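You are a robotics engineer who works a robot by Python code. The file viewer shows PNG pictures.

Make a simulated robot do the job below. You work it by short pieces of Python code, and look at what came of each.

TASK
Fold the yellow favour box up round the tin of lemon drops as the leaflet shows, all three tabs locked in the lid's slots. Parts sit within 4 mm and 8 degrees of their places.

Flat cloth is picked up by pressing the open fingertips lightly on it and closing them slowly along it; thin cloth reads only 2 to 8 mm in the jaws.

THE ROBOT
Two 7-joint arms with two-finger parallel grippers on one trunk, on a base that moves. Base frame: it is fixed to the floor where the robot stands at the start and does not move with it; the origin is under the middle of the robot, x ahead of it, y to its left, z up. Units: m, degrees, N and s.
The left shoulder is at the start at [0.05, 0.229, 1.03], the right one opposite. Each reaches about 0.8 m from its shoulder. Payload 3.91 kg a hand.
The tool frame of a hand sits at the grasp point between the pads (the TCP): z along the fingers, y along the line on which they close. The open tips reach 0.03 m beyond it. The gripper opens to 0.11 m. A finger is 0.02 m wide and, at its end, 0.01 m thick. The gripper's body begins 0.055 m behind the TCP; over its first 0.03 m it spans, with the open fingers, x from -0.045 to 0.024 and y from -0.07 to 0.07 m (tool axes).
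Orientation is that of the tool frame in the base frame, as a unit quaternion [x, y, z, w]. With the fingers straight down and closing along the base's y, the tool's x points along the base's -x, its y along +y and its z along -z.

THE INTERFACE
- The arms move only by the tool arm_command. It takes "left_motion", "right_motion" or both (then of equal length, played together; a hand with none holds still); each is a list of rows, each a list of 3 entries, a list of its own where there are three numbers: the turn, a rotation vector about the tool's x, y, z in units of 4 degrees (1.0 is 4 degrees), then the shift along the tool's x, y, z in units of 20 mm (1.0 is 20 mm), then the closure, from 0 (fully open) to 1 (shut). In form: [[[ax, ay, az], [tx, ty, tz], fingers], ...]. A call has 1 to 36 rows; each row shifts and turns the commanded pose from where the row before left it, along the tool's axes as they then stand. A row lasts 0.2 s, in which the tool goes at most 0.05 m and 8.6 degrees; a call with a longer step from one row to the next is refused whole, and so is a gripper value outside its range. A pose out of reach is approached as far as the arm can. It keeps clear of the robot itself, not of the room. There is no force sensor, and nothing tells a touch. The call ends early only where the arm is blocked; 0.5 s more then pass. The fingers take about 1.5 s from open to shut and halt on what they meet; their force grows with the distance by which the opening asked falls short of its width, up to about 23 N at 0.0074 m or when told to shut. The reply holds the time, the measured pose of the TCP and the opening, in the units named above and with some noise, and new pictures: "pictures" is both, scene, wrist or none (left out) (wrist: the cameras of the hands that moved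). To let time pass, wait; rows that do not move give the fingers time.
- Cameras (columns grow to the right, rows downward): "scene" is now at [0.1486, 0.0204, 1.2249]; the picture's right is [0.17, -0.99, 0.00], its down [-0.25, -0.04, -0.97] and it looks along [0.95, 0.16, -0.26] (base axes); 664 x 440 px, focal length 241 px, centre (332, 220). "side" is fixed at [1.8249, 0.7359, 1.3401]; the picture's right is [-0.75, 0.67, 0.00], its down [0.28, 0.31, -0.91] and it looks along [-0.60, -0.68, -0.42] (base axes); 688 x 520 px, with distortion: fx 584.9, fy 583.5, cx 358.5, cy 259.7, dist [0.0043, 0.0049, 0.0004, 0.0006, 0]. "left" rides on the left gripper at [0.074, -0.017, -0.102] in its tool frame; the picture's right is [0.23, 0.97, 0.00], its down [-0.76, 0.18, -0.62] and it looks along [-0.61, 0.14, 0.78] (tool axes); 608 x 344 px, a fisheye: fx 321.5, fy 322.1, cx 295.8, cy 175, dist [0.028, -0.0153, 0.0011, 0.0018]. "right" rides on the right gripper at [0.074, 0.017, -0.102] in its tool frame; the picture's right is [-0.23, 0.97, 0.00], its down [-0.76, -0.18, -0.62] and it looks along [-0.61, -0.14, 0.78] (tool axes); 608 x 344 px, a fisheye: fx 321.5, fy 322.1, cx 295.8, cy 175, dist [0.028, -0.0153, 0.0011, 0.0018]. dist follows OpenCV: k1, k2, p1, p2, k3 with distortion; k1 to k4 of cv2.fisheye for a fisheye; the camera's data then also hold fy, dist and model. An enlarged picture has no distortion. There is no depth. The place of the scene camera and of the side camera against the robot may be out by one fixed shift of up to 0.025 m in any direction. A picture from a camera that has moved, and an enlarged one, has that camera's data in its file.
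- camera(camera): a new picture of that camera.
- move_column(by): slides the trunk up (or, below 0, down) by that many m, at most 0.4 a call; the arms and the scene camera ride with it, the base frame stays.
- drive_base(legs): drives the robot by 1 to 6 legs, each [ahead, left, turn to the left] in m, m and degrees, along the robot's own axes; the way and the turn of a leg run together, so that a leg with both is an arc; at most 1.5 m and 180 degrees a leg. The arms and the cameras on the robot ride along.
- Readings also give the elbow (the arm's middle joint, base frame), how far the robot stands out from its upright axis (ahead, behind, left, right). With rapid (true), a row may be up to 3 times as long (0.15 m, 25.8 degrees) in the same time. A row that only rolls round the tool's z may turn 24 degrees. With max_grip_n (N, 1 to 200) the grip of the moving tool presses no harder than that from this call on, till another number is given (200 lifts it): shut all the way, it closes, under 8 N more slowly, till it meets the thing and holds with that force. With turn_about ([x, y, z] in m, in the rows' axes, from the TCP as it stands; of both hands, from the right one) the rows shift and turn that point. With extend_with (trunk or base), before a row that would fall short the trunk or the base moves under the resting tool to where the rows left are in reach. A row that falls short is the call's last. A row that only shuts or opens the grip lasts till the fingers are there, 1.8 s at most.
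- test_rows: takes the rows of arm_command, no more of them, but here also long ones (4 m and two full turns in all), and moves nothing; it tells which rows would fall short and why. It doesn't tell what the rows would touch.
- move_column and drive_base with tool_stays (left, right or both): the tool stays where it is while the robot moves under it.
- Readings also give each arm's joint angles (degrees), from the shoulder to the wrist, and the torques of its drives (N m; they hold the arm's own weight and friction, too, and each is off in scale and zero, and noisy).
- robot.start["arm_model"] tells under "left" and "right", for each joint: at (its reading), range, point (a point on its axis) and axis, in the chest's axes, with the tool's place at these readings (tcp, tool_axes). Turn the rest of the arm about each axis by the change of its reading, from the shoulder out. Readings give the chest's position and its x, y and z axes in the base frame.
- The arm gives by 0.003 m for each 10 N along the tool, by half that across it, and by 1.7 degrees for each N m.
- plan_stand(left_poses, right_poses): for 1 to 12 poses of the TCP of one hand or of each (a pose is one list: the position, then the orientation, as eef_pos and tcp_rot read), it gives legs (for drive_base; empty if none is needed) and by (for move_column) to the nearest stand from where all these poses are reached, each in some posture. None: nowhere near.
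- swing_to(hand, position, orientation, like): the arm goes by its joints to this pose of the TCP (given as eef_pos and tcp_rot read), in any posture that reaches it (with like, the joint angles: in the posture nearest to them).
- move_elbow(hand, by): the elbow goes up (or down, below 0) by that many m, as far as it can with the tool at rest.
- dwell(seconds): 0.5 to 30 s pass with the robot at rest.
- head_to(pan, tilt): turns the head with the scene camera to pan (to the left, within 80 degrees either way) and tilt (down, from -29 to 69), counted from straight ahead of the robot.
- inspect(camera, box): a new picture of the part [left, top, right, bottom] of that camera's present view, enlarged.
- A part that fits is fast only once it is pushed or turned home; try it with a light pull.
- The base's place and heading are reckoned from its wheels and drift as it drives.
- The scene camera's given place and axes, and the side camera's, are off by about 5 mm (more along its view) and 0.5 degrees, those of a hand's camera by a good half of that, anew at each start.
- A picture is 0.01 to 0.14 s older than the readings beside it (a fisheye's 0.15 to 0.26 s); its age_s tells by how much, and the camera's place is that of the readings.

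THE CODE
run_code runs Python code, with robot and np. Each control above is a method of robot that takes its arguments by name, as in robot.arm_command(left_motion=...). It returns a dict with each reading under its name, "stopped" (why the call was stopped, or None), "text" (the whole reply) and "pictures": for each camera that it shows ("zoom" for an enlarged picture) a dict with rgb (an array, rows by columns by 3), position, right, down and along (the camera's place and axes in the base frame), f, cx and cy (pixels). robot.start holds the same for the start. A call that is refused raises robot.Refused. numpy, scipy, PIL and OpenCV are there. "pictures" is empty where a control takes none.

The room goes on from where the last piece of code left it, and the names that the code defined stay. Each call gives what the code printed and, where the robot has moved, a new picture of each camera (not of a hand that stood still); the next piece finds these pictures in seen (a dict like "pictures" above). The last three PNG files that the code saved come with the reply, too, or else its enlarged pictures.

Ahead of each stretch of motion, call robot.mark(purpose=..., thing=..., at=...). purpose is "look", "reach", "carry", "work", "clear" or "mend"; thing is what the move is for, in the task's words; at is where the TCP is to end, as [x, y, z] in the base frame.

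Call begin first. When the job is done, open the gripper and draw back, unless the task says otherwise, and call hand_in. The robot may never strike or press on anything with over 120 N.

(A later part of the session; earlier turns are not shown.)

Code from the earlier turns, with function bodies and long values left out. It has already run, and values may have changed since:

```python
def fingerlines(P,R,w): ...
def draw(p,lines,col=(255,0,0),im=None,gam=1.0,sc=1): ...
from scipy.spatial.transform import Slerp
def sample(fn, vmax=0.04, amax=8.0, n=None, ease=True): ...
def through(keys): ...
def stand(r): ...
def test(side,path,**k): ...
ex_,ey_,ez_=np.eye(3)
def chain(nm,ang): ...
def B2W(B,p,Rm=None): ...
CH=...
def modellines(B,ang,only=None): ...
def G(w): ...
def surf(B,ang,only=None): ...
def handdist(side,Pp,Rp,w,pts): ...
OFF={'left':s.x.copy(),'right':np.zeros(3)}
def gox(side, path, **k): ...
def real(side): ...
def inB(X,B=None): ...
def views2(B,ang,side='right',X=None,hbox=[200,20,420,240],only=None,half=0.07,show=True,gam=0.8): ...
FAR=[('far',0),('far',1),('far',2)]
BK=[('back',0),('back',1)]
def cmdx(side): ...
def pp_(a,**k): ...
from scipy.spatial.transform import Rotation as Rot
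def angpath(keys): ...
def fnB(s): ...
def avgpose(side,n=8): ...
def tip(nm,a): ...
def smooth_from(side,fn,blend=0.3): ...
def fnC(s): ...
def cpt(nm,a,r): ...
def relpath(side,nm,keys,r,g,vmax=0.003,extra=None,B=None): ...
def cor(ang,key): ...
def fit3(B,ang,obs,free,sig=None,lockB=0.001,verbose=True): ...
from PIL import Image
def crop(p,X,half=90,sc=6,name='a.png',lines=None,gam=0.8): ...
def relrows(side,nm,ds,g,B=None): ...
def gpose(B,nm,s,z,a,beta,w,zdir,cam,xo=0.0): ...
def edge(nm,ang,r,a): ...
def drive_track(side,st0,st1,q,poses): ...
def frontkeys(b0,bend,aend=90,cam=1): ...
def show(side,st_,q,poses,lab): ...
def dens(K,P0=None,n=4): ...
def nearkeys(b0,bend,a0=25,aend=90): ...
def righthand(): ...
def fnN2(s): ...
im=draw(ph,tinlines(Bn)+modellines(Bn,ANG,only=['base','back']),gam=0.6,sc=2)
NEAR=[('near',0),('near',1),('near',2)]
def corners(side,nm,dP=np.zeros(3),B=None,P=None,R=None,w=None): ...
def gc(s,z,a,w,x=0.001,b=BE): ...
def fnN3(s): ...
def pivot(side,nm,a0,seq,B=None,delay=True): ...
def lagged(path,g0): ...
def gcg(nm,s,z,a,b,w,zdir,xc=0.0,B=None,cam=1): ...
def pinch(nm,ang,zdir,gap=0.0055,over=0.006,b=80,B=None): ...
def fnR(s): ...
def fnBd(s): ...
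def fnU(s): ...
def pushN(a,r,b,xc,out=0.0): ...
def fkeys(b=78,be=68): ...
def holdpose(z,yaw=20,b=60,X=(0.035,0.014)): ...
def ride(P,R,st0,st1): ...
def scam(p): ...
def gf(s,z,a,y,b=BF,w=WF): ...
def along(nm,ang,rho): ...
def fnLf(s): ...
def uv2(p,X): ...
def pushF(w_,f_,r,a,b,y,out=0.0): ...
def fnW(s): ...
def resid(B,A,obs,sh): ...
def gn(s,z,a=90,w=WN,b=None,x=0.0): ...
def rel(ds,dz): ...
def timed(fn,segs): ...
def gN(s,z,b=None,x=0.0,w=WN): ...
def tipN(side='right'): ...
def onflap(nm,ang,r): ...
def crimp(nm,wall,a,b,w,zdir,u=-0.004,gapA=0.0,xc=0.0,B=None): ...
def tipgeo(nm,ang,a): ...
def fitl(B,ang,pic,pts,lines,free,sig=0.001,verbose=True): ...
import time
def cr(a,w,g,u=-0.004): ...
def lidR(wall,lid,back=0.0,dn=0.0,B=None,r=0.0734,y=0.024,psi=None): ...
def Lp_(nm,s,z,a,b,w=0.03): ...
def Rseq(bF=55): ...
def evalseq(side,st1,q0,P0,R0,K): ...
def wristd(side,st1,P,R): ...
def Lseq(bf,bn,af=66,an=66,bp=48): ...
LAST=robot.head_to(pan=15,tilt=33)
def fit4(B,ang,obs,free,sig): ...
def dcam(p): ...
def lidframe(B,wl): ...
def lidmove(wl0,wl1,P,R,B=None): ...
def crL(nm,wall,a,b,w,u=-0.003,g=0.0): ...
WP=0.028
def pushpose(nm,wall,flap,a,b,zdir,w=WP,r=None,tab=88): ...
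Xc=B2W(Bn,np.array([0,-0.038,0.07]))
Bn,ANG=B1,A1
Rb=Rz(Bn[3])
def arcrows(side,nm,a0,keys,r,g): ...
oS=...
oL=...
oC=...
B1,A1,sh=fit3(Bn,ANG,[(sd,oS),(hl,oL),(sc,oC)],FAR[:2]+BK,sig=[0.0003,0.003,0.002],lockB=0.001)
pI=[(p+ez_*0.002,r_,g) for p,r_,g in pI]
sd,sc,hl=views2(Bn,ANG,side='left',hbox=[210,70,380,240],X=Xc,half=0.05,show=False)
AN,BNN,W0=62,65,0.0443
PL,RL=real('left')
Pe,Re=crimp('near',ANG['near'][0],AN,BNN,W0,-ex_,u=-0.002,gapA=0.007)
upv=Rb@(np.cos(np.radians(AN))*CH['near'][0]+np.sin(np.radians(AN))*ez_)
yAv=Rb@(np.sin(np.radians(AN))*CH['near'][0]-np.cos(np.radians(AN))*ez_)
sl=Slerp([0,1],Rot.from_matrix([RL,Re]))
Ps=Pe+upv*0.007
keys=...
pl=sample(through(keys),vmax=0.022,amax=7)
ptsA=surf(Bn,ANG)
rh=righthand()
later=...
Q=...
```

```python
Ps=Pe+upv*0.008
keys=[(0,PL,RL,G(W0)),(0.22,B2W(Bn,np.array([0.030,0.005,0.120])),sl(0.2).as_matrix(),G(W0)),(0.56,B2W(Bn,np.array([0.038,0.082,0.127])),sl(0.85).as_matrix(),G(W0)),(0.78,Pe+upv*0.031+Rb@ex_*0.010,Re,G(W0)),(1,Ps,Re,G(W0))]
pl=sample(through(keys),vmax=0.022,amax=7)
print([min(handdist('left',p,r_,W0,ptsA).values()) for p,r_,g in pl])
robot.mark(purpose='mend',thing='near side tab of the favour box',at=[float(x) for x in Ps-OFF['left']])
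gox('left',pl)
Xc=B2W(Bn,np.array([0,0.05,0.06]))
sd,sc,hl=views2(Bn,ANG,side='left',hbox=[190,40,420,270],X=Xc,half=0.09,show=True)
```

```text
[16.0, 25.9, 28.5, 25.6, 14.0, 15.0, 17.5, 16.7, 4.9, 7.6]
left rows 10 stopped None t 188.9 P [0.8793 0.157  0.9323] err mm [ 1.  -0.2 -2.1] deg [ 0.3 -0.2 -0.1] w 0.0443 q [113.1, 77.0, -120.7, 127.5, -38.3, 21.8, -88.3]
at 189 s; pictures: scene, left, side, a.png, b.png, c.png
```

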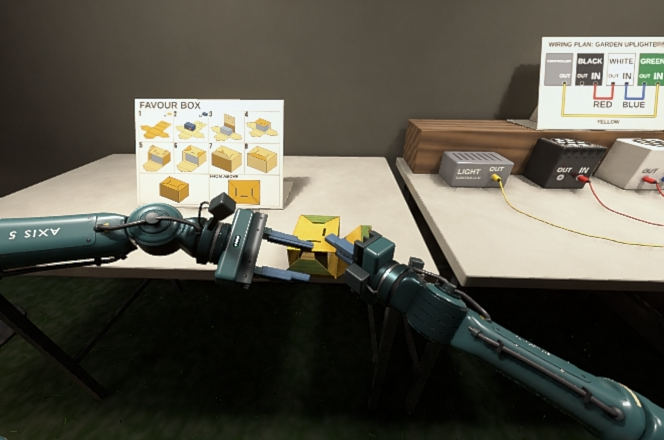

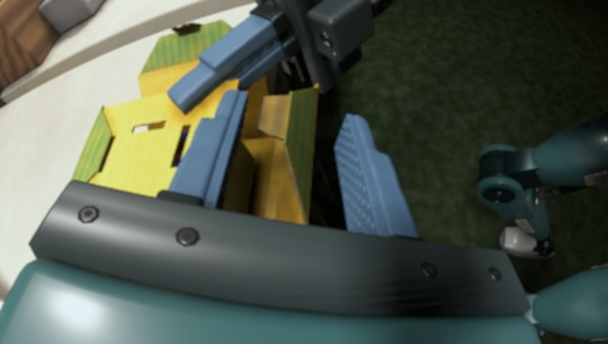

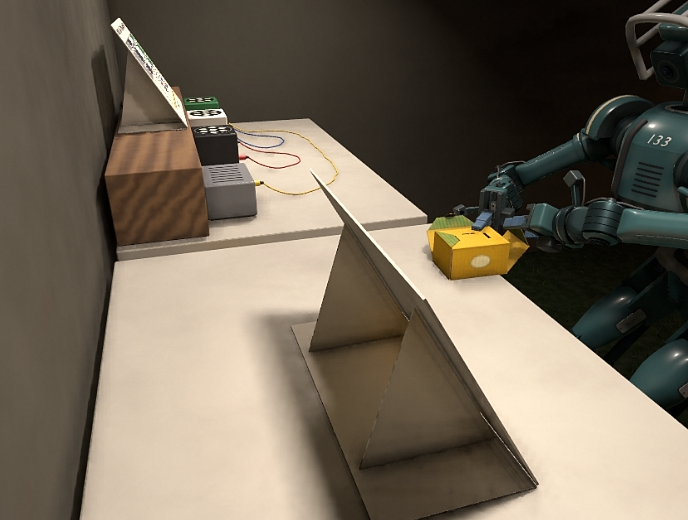

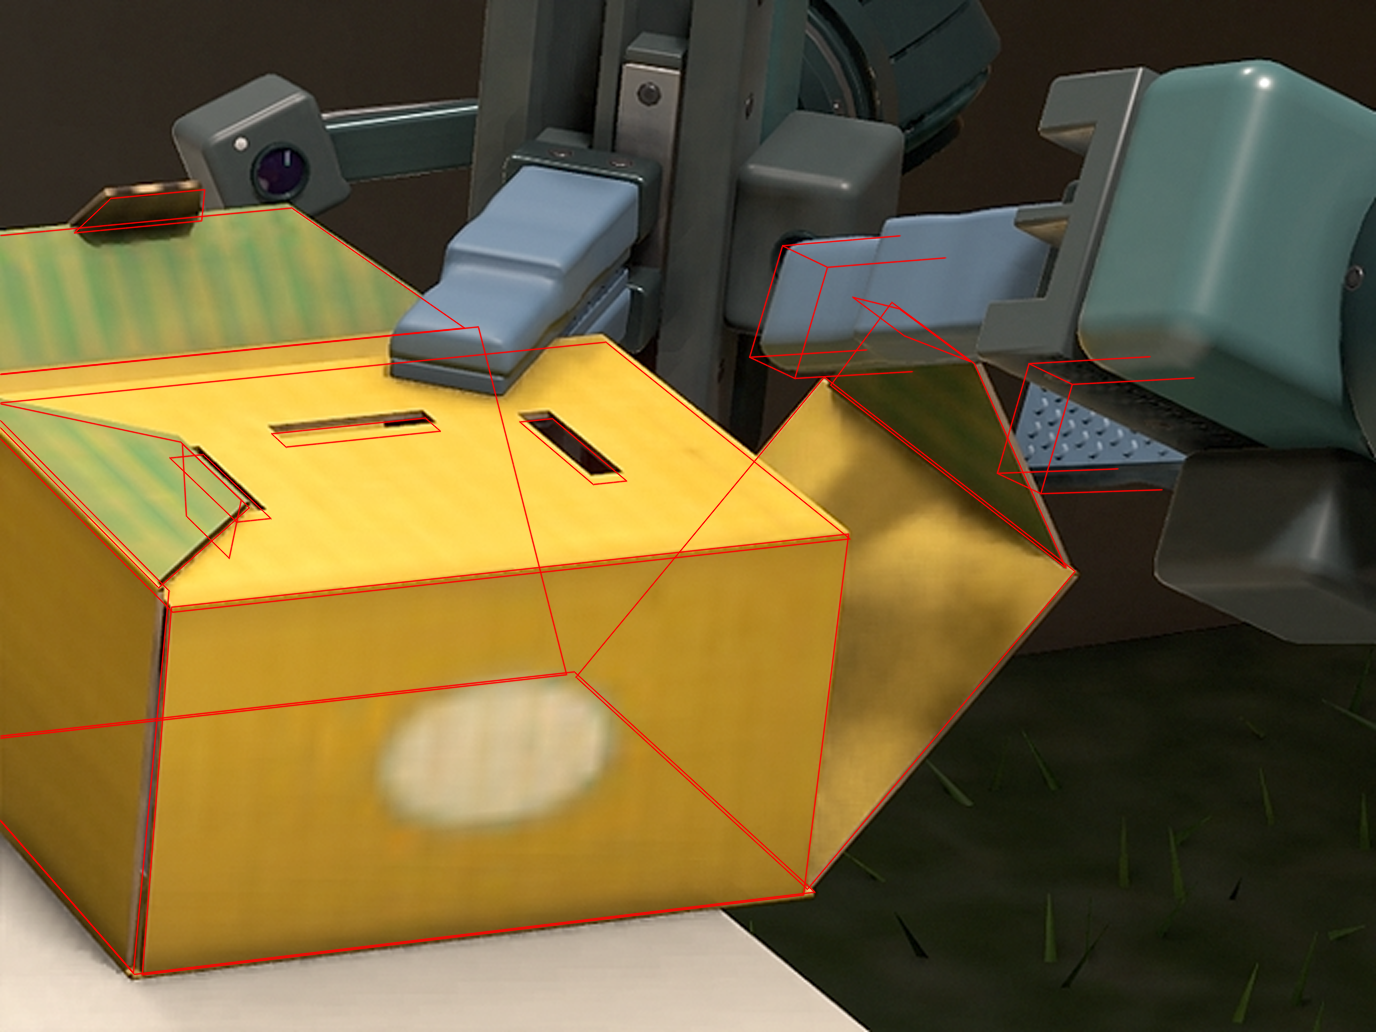

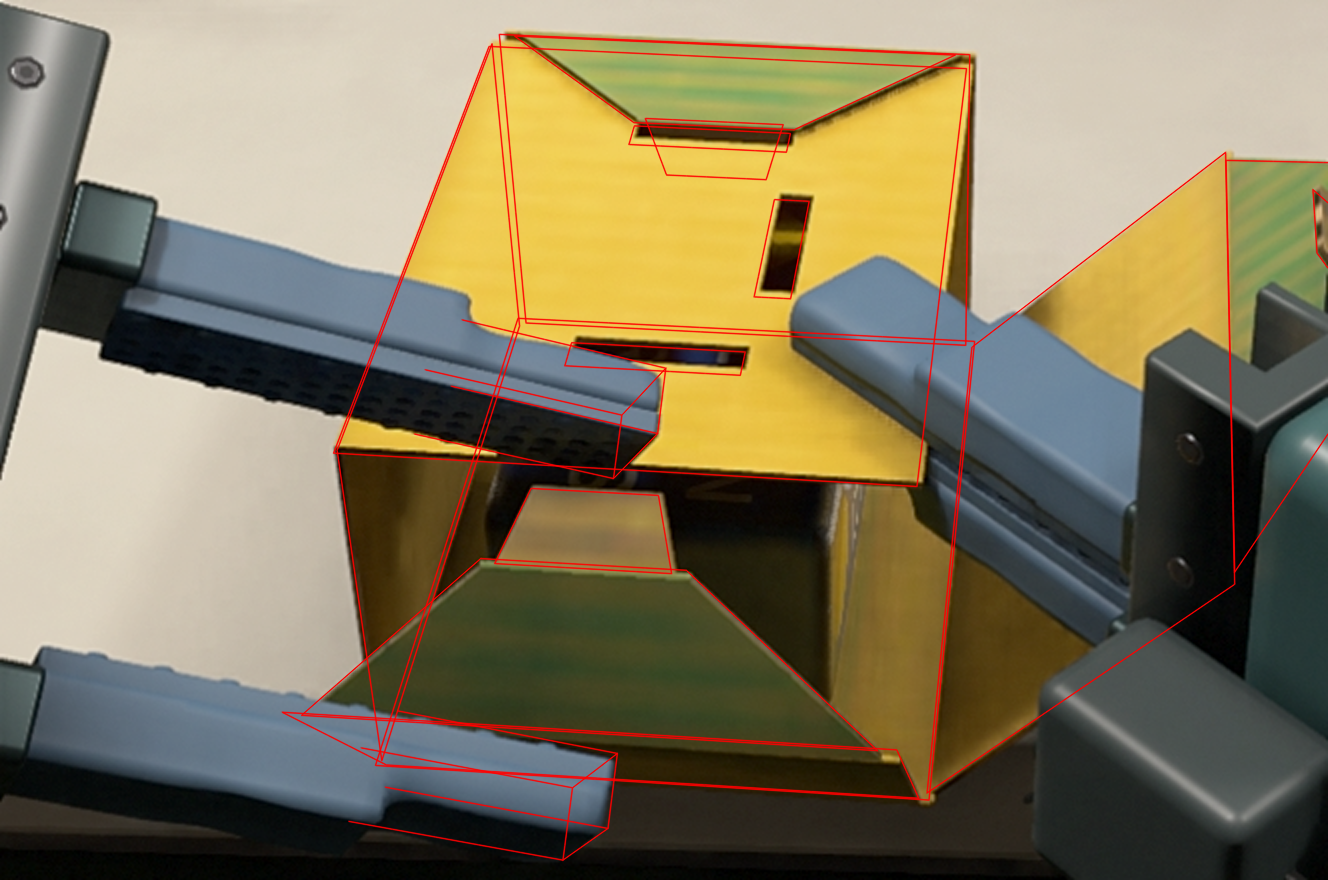

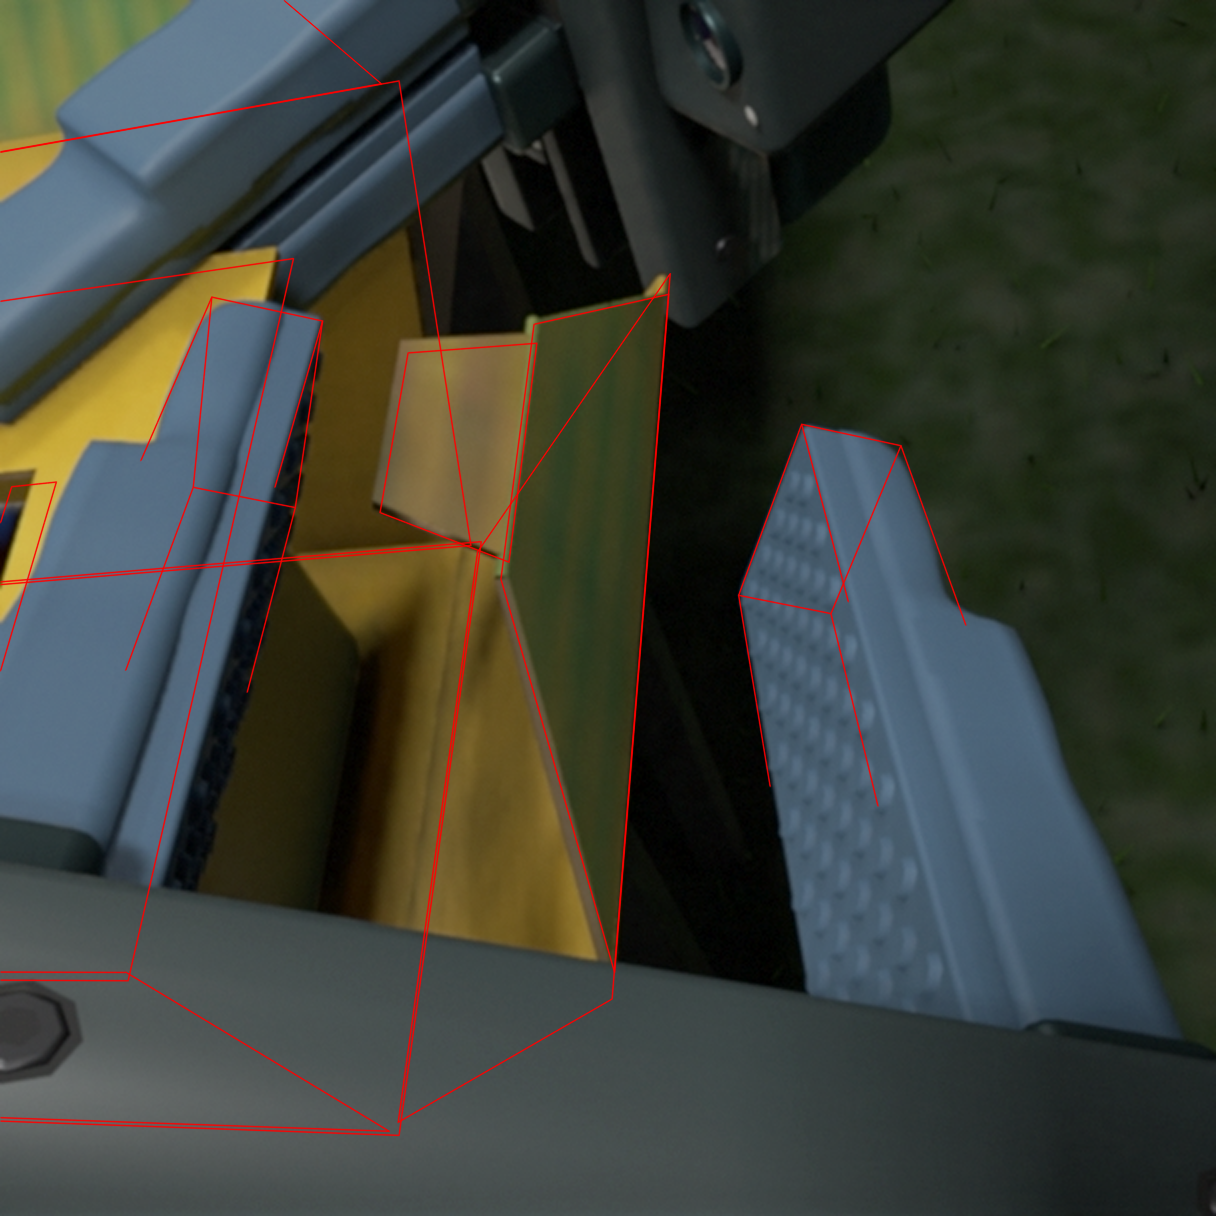

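```python
a_,s_=fitl(Bn,ANG,hl,{('near0',1,'m'):(664,277),('near1',1,'m'):(531,319),('near1',2,'m'):(502,577),('near2',1,'o'):(400,340),('near2',2,'o'):(372,500),('back1',1,'o'):(275,249),('sn',2):(36,470)},[(('near0',1,'o'),('near0',2,'o'),[(640,640),(616,955)])],NEAR[1:],sig=0.002)
OFF['left']=OFF['left']+s_*0.8; ANG=a_; print(tipgeo('near',[70]+ANG['near'][1:],AN))
seq=[crL('near',51.7,AN,BNN,W0,0.000,0.004),crL('near',54,AN,BNN,W0,-0.003,0.0005),crL('near',62,AN,BNN,W0),crL('near',68,AN,BNN,W0)]+[crL('near',70,AN,BNN,w_,u_) for w_,u_ in ((0.037,-0.003),(0.030,-0.003),(0.023,-0.0035),(0.0165,-0.004),(0.010,-0.004),(0.0034,-0.0035))]
pC=lagged(seq,G(W0))
pts=surf(Bn,ANG,['back']); print([min(handdist('left',p,r_,0.11*(1-g),pts).values()) for p,r_,g in pC+seq])
robot.mark(purpose='work',thing='near side tab of the favour box (crease it square)',at=[float(x) for x in pC[-1][0]-OFF['left']])
gox('left',pC,max_grip_n=8)
time.sleep(0.4)
A_=dict(ANG); A_['near']=[70,-5,168]
sd,sc,hl=views2(Bn,A_,side='left',hbox=[210,70,380,240],X=Xc,half=0.07,show=False)
```

```text
{'near': [51.7, 48.6, 57.0]} res [ 0.1 -1.5  1.1 -0.  -1.1 -0.6  0.2 -0.4 -0.2  0.4  0.8  0.1  0.2  2.2 -0.  -0.6] shift(box) [-0.5  1.  -0.9]
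[[22.5, 14.9], [33.4, 10.1]]
[10.4, 8.0, 12.9, 15.8, 14.9, 11.5, 7.8, 6.8, 6.8, 9.6, 12.1, 10.4, 8.0, 12.9, 15.8, 13.2, 9.9, 7.3, 6.8, 7.5, 12.1]
left rows 11 stopped None t 193.5 P [0.8899 0.1528 0.9313] err mm [0.9 0.6 0.6] deg [-0.3 -0.   0.1] w 0.0032 q [111.7, 75.8, -120.0, 125.1, -34.2, 21.9, -92.5]
at 193 s; pictures: scene, left, side, a.png, b.png, c.png
```

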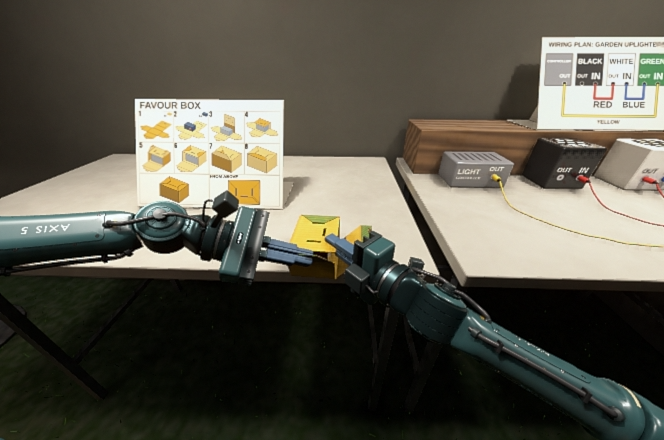

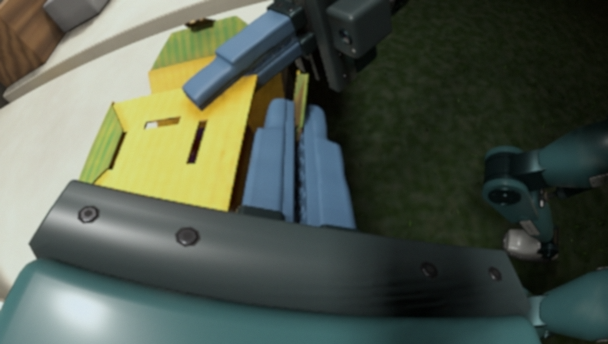

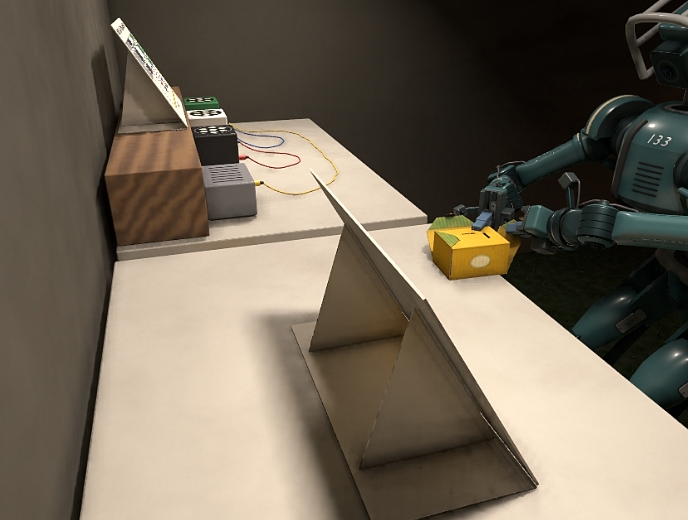

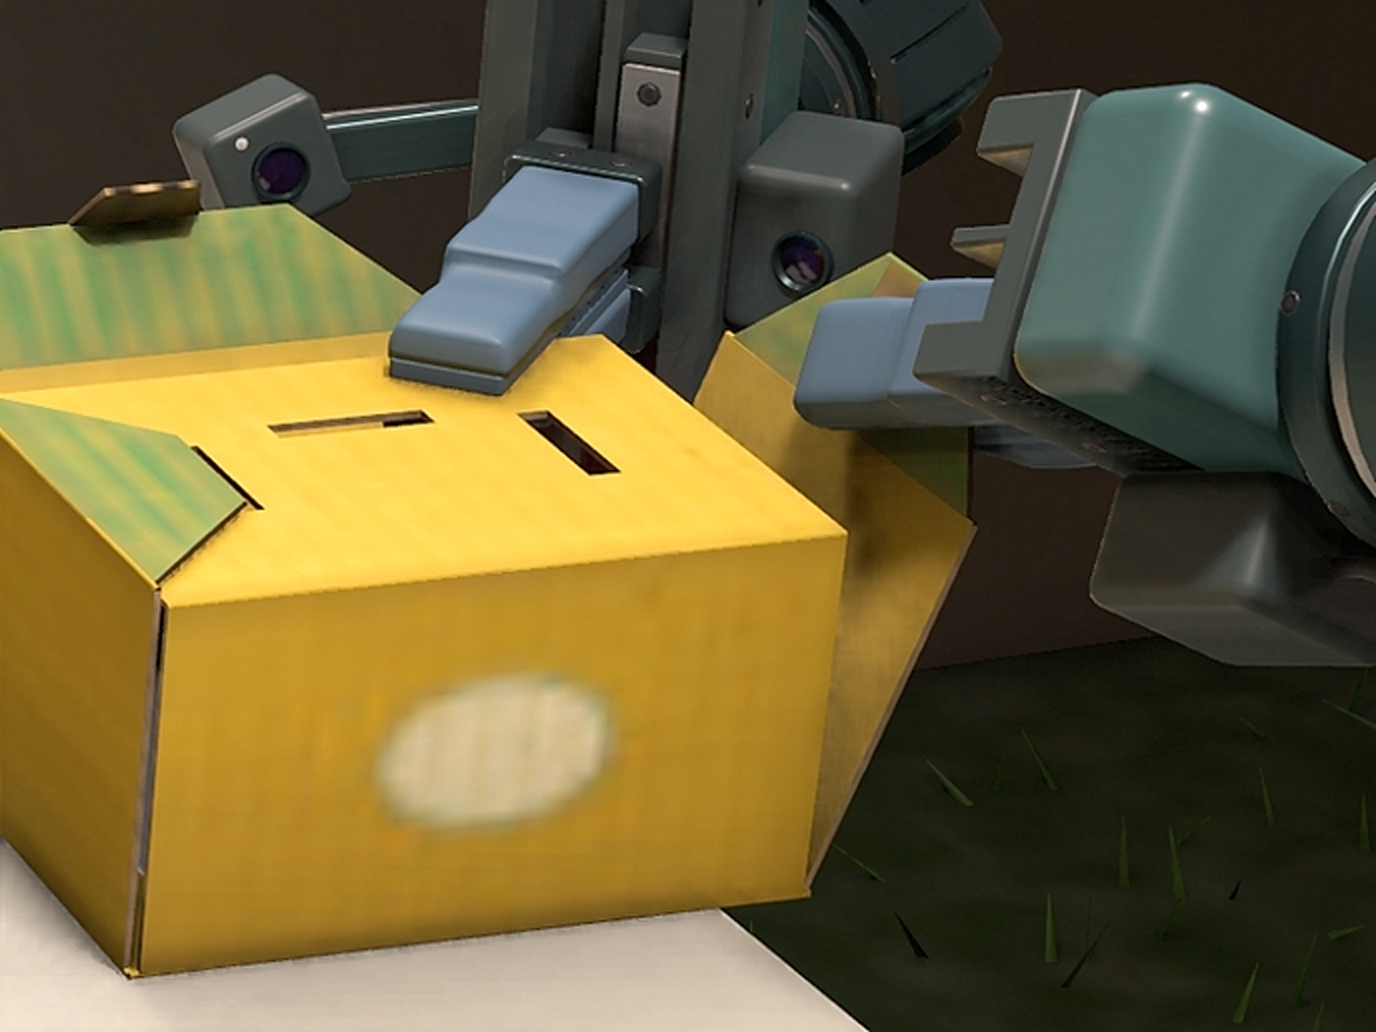

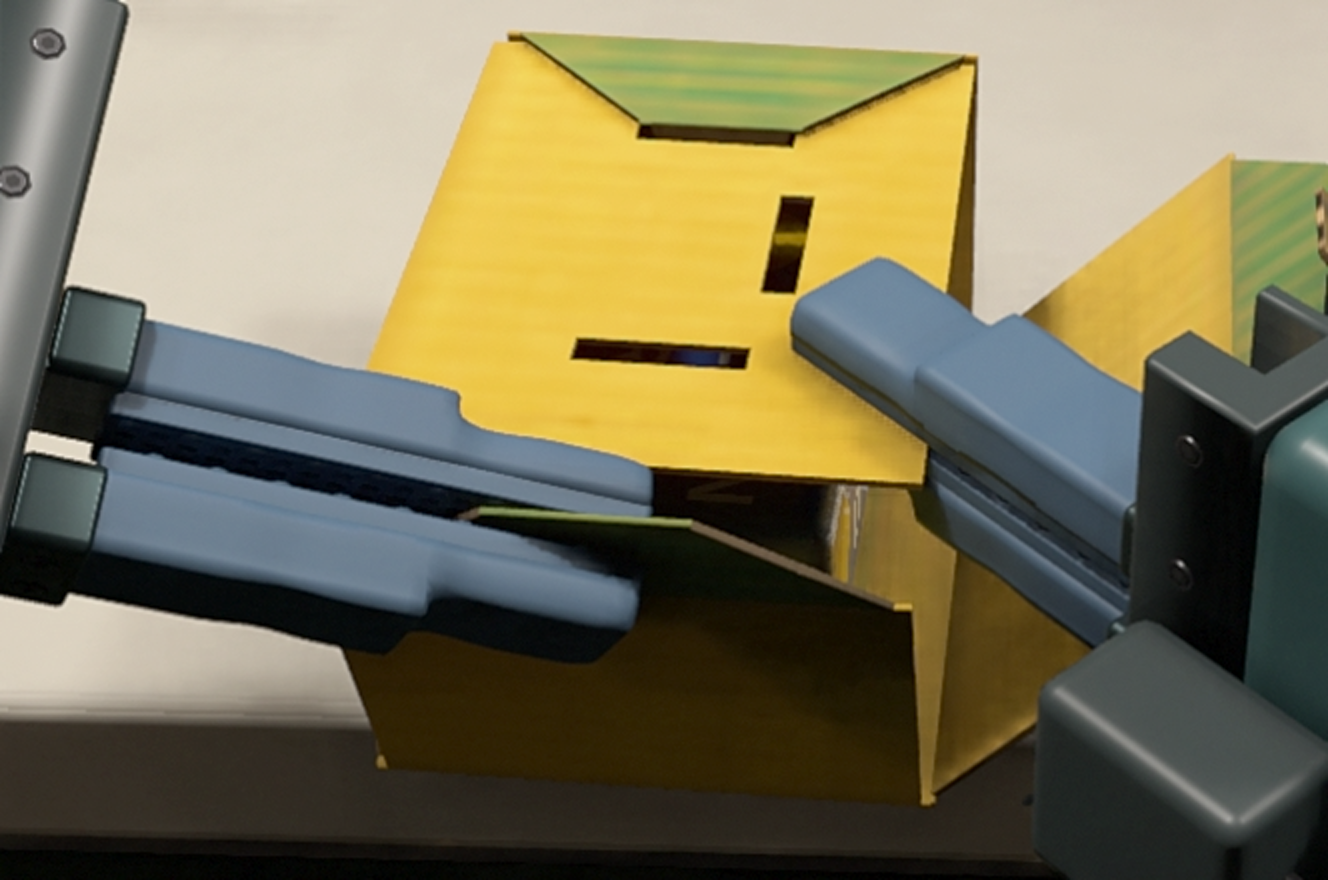

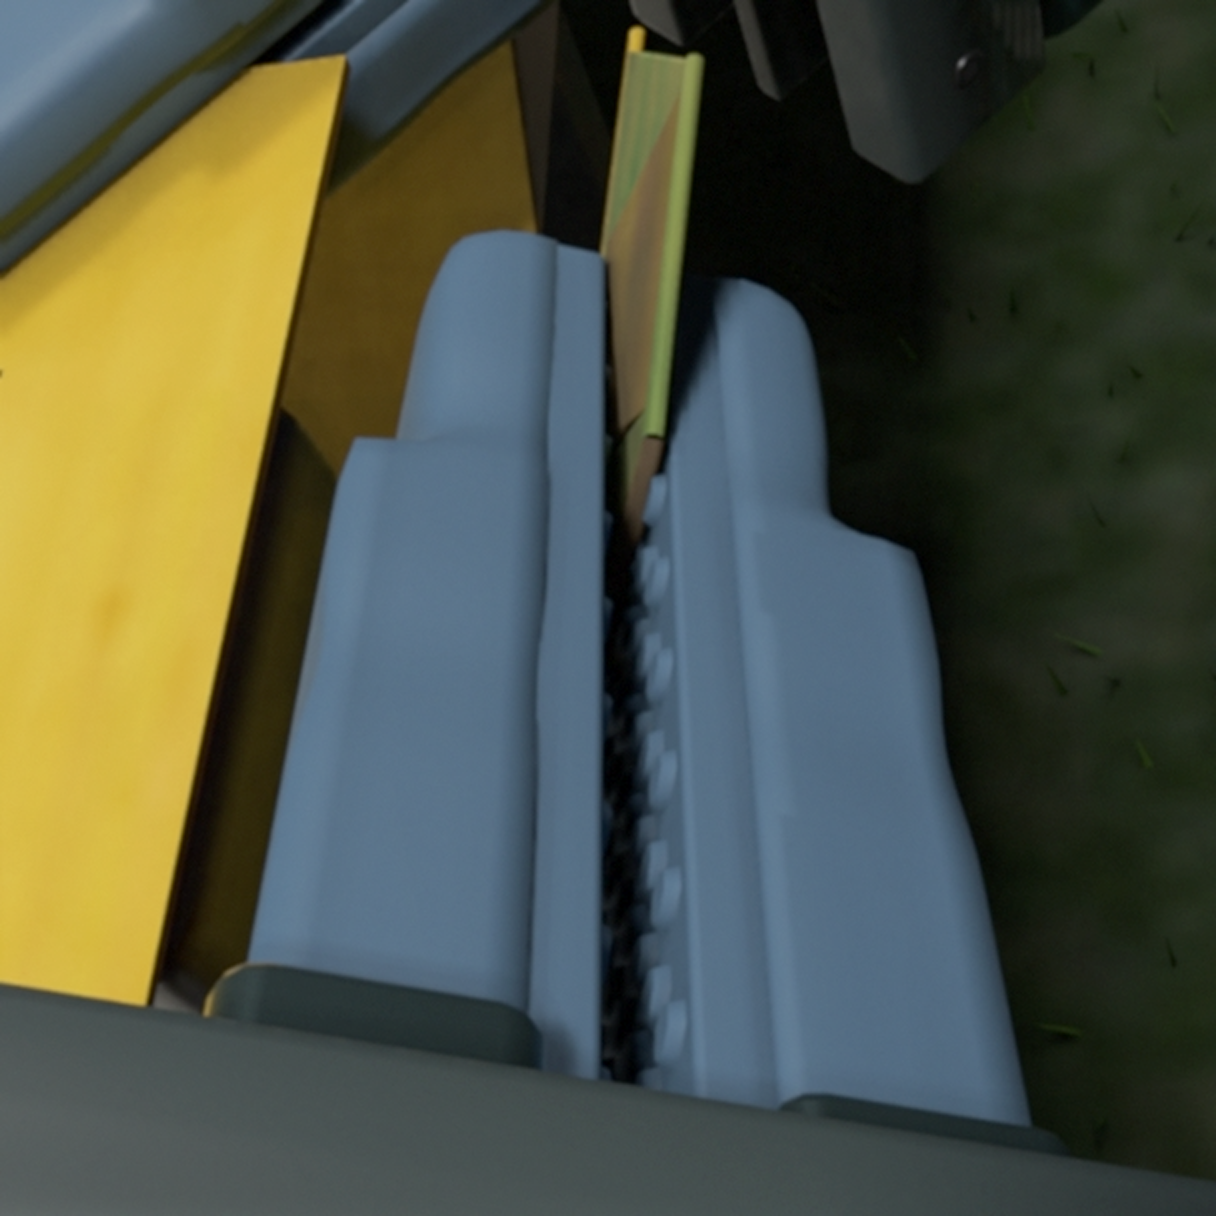

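```python
ap=angpath([(0,68,1,62,65),(0.18,79,5,73,62),(0.38,88.5,9,85,56),(0.54,89.7,22,90,51),(0.8,89.9,43,90,47),(1,89.8,57,90,46)])
pP=sample(lambda s:(*pushpose('near',*ap(s),-ex_),G(WP)),vmax=0.008,amax=6)
p0,r0=real('left'); Ps,Rs=pushpose('near',68,1,62,65,-ex_)
pO=[(p0-yAv*0.004+upv*0.002,r0,G(0.016)),(p0-yAv*0.009+upv*0.011,r0,G(WP)),(Ps,Rs,G(WP))]
print([inB(p)[0].tolist() for p,r_,g in [(p0,0,0)]+pO+pP])
pts=surf(Bn,ANG,['back']); rh=righthand(); cl=[(min(handdist('left',p,r_,0.11*(1-g),pts).values()),min(handdist('left',p,r_,0.11*(1-g),rh).values())) for p,r_,g in pO+pP]; print(cl); assert np.min(cl)>5
robot.mark(purpose='work',thing='near side wall and flap of the favour box',at=[float(x) for x in pP[-1][0]-OFF['left']])
gox('left',pO+pP,max_grip_n=12)
ANG['near']=[89.8,57,88]
Xc=B2W(Bn,np.array([0,0.030,0.07]))
sd,sc,hl=views2(Bn,ANG,side='left',hbox=[210,70,380,240],X=Xc,half=0.05,show=False)
```

```text
[[23.9, 91.4, 80.2], [23.9, 88.8, 83.8], [23.9, 88.7, 94.1], [23.0, 91.4, 105.6], [22.8, 88.0, 106.7], [22.5, 81.0, 108.7], [22.1, 74.0, 110.2], [21.6, 66.9, 111.3], [20.9, 59.7, 112.0], [20.0, 52.6, 112.3], [18.6, 46.5, 112.4], [16.8, 40.0, 111.8], [15.0, 33.8, 109.0], [14.6, 31.4, 106.3]]
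[(9.6, 39.8), (18.7, 37.7), (30.3, 44.1), (29.8, 42.1), (29.4, 38.3), (28.7, 35.0), (25.9, 32.4), (23.7, 30.3), (22.3, 28.5), (21.8, 27.0), (20.7, 25.4), (16.8, 24.5), (14.0, 23.8)]
left rows 13 stopped None t 196.3 P [0.9382 0.1172 0.9564] err mm [-1.1 -0.2 -1. ] deg [ 0.2  0.3 -0.3] w 0.0286 q [124.0, 53.8, -124.6, 101.6, -34.0, 49.2, -57.3]
at 196 s; pictures: scene, left, side, a.png, b.png, c.png
```

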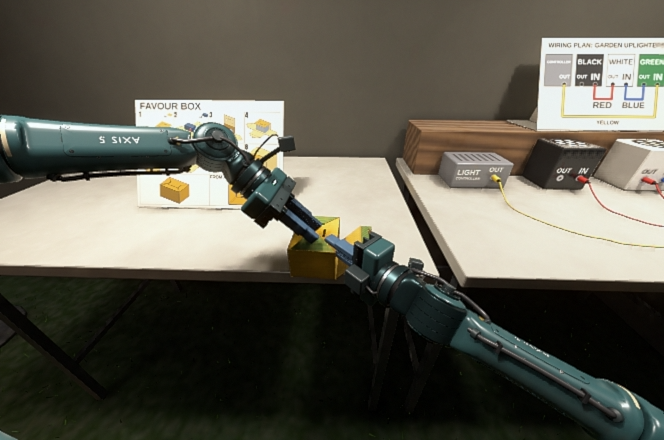

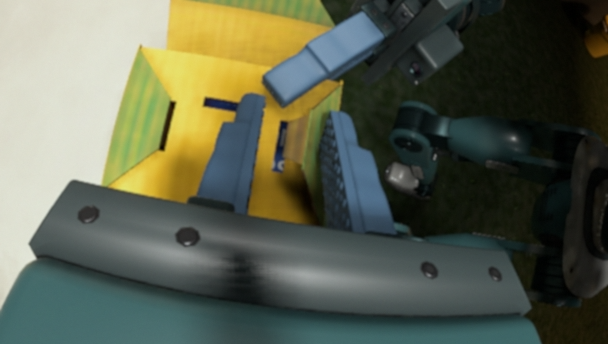

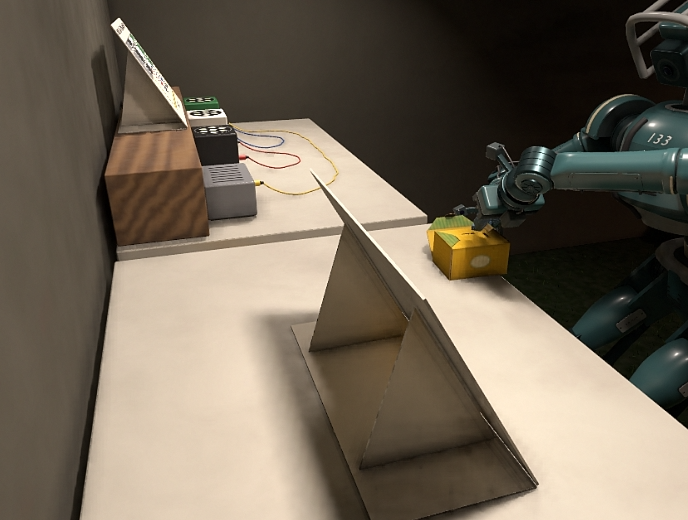

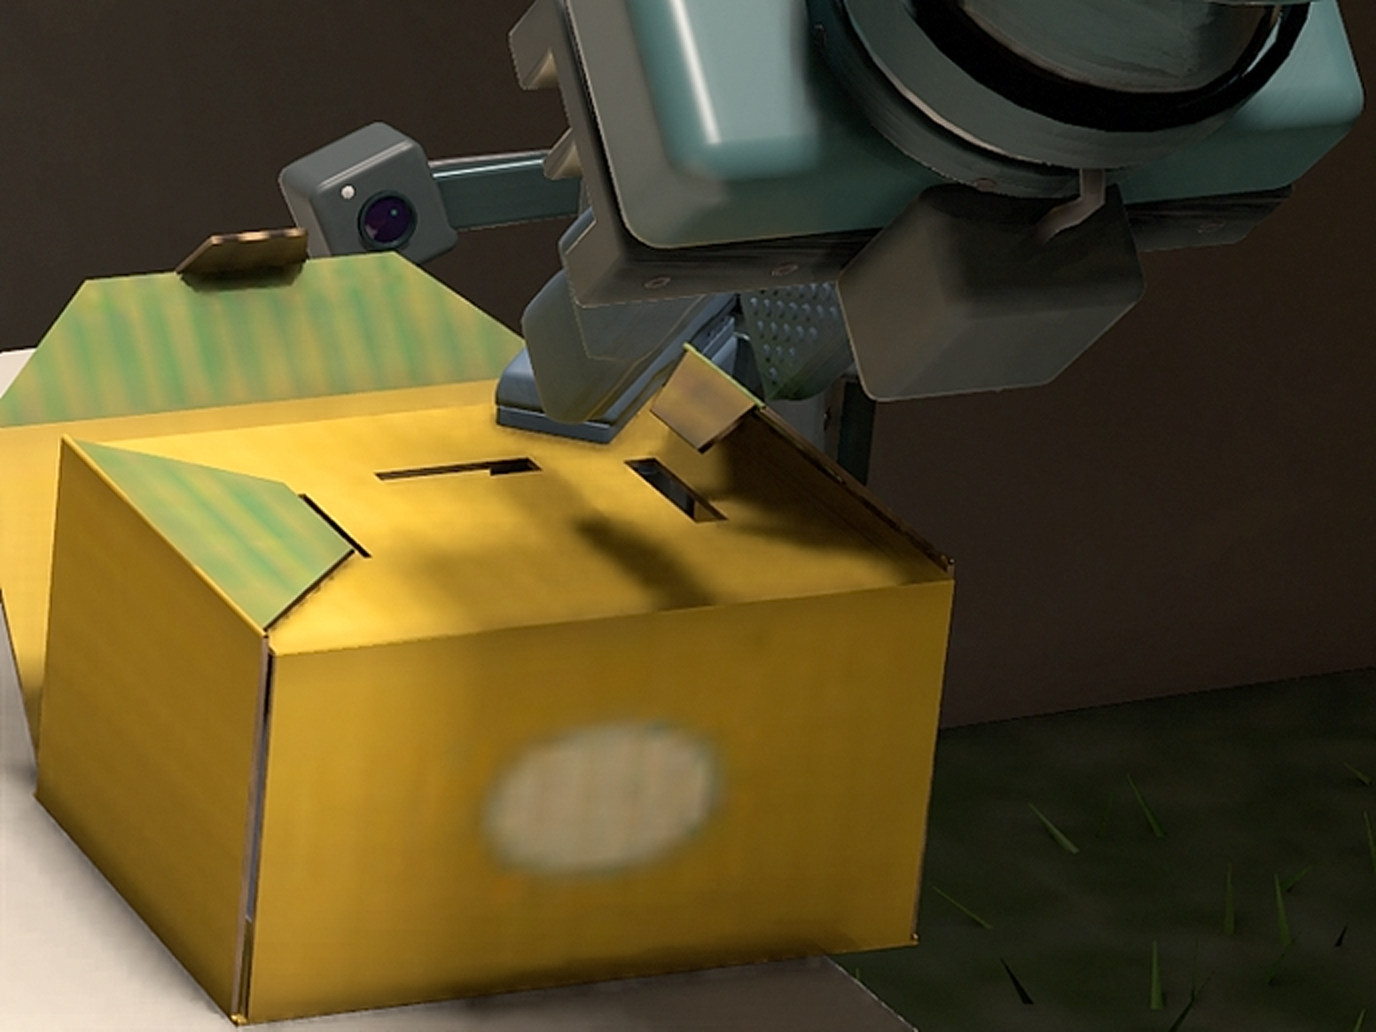

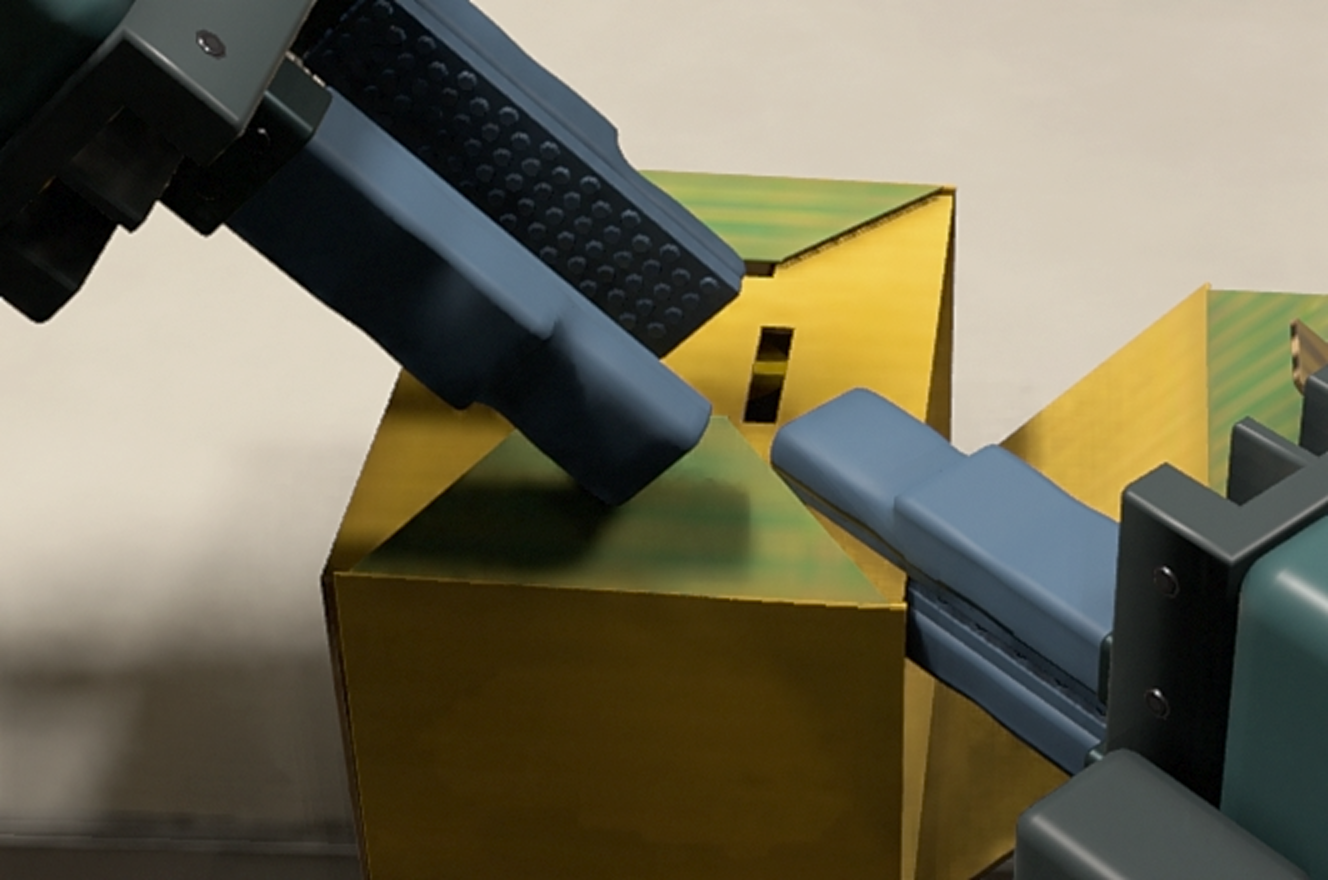

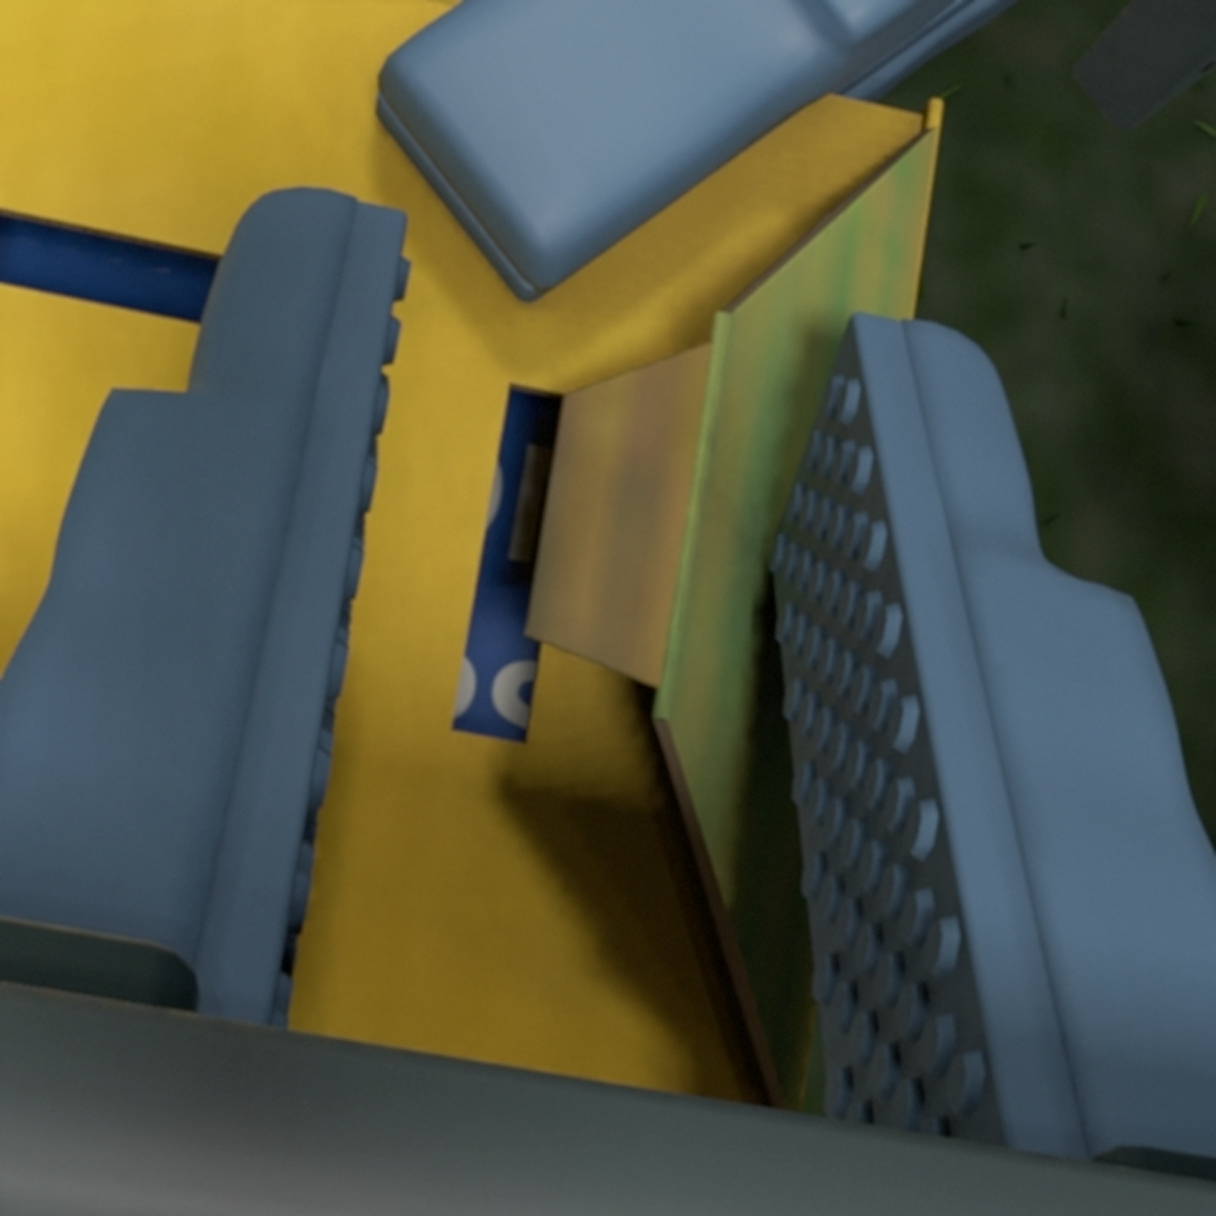

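```python
oS={('base',1):(237,1021),('base',0):(917,939),('base',2):(35,795),('back1',3,'o'):(274,654),('back1',0,'o'):(950,580),('far0',1,'m'):(267,631),('far0',2,'m'):(65,437),('near0',2,'m'):(953,563),('near1',2,'m'):(761,406),('near1',1,'m'):(687,346),('near2',2,'o'):(699,447),('near2',1,'o'):(651,407),('sf',0):(371,557),('sF',1):(374,474),('sn',1):(624,461),('sn',0):(694,523),('sn',3):(728,519)}
oL={('near0',1,'m'):(936,100),('near1',1,'m'):(721,313),('near1',2,'m'):(659,719),('near2',1,'o'):(564,394),('near2',2,'o'):(526,633),('back1',1,'o'):(922,114),('sn',0):(452,730),('sn',1):(511,383),('sn',3):(526,743)}
B1,A1,sh=fit3(Bn,ANG,[(sd,oS),(hl,oL)],NEAR+BK+FAR[:1],sig=[0.0003,0.003],lockB=0.001)
print(np.array(chain('near',A1['near'])[0])*1000, corners('left','near',sh[1],B1))
```

```text
B [ 0.959   0.0884  0.8492 63.3952] {'back': [89.2, 90.6], 'front': [46.2, -3.4, 87.0], 'near': [90.6, 45.5, 89.8], 'far': [91.3, 89.3, 88.6]} maxres 4.3 shift(box) [[-0.0, 0.0, 0.3], [0.6, -0.8, 4.9]]
[[ 0.     60.7    -0.6   ]
 [ 0.     60.0416 67.2968]
 [ 0.     40.592  86.0242]
 [ 0.     32.3742 77.5562]] [array([ 0.9, 47.2, 82.3]), array([ 0.6, 18.6, 82.1])]
at 196 s; pictures: none, as the robot has not moved
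```

```python
PL,RL=real('left')
for s_,col in ((np.zeros(3),(255,0,0)),(sh[1],(0,255,0))):
    L=fingerlines(PL+s_,RL,0.03)
    im=draw(sd,L+(modellines(B1,A1,['near']) if col[1] else []),col=col,im=None if col[0] else im,sc=2,gam=0.6)
    im2=draw(sc,L+(modellines(B1,A1,['near']) if col[1] else []),col=col,im=None if col[0] else im2,sc=2,gam=0.6)
Image.fromarray(im[200:650,450:1000]).resize((1100,900),Image.LANCZOS).save('a.png'); Image.fromarray(im2[150:650,300:950]).resize((1300,1000),Image.LANCZOS).save('b.png')
print(stand(LAST),OFF)
```

```text
(np.float64(-0.48563871924080426), np.float64(0.21237885682058721), -12.350000000000001, np.float64(1.0319)) {'left': array([-0.0024, -0.0007, -0.0019]), 'right': array([-0.0048, -0.0035, -0.0013])}
at 196 s; pictures: a.png, b.png
```

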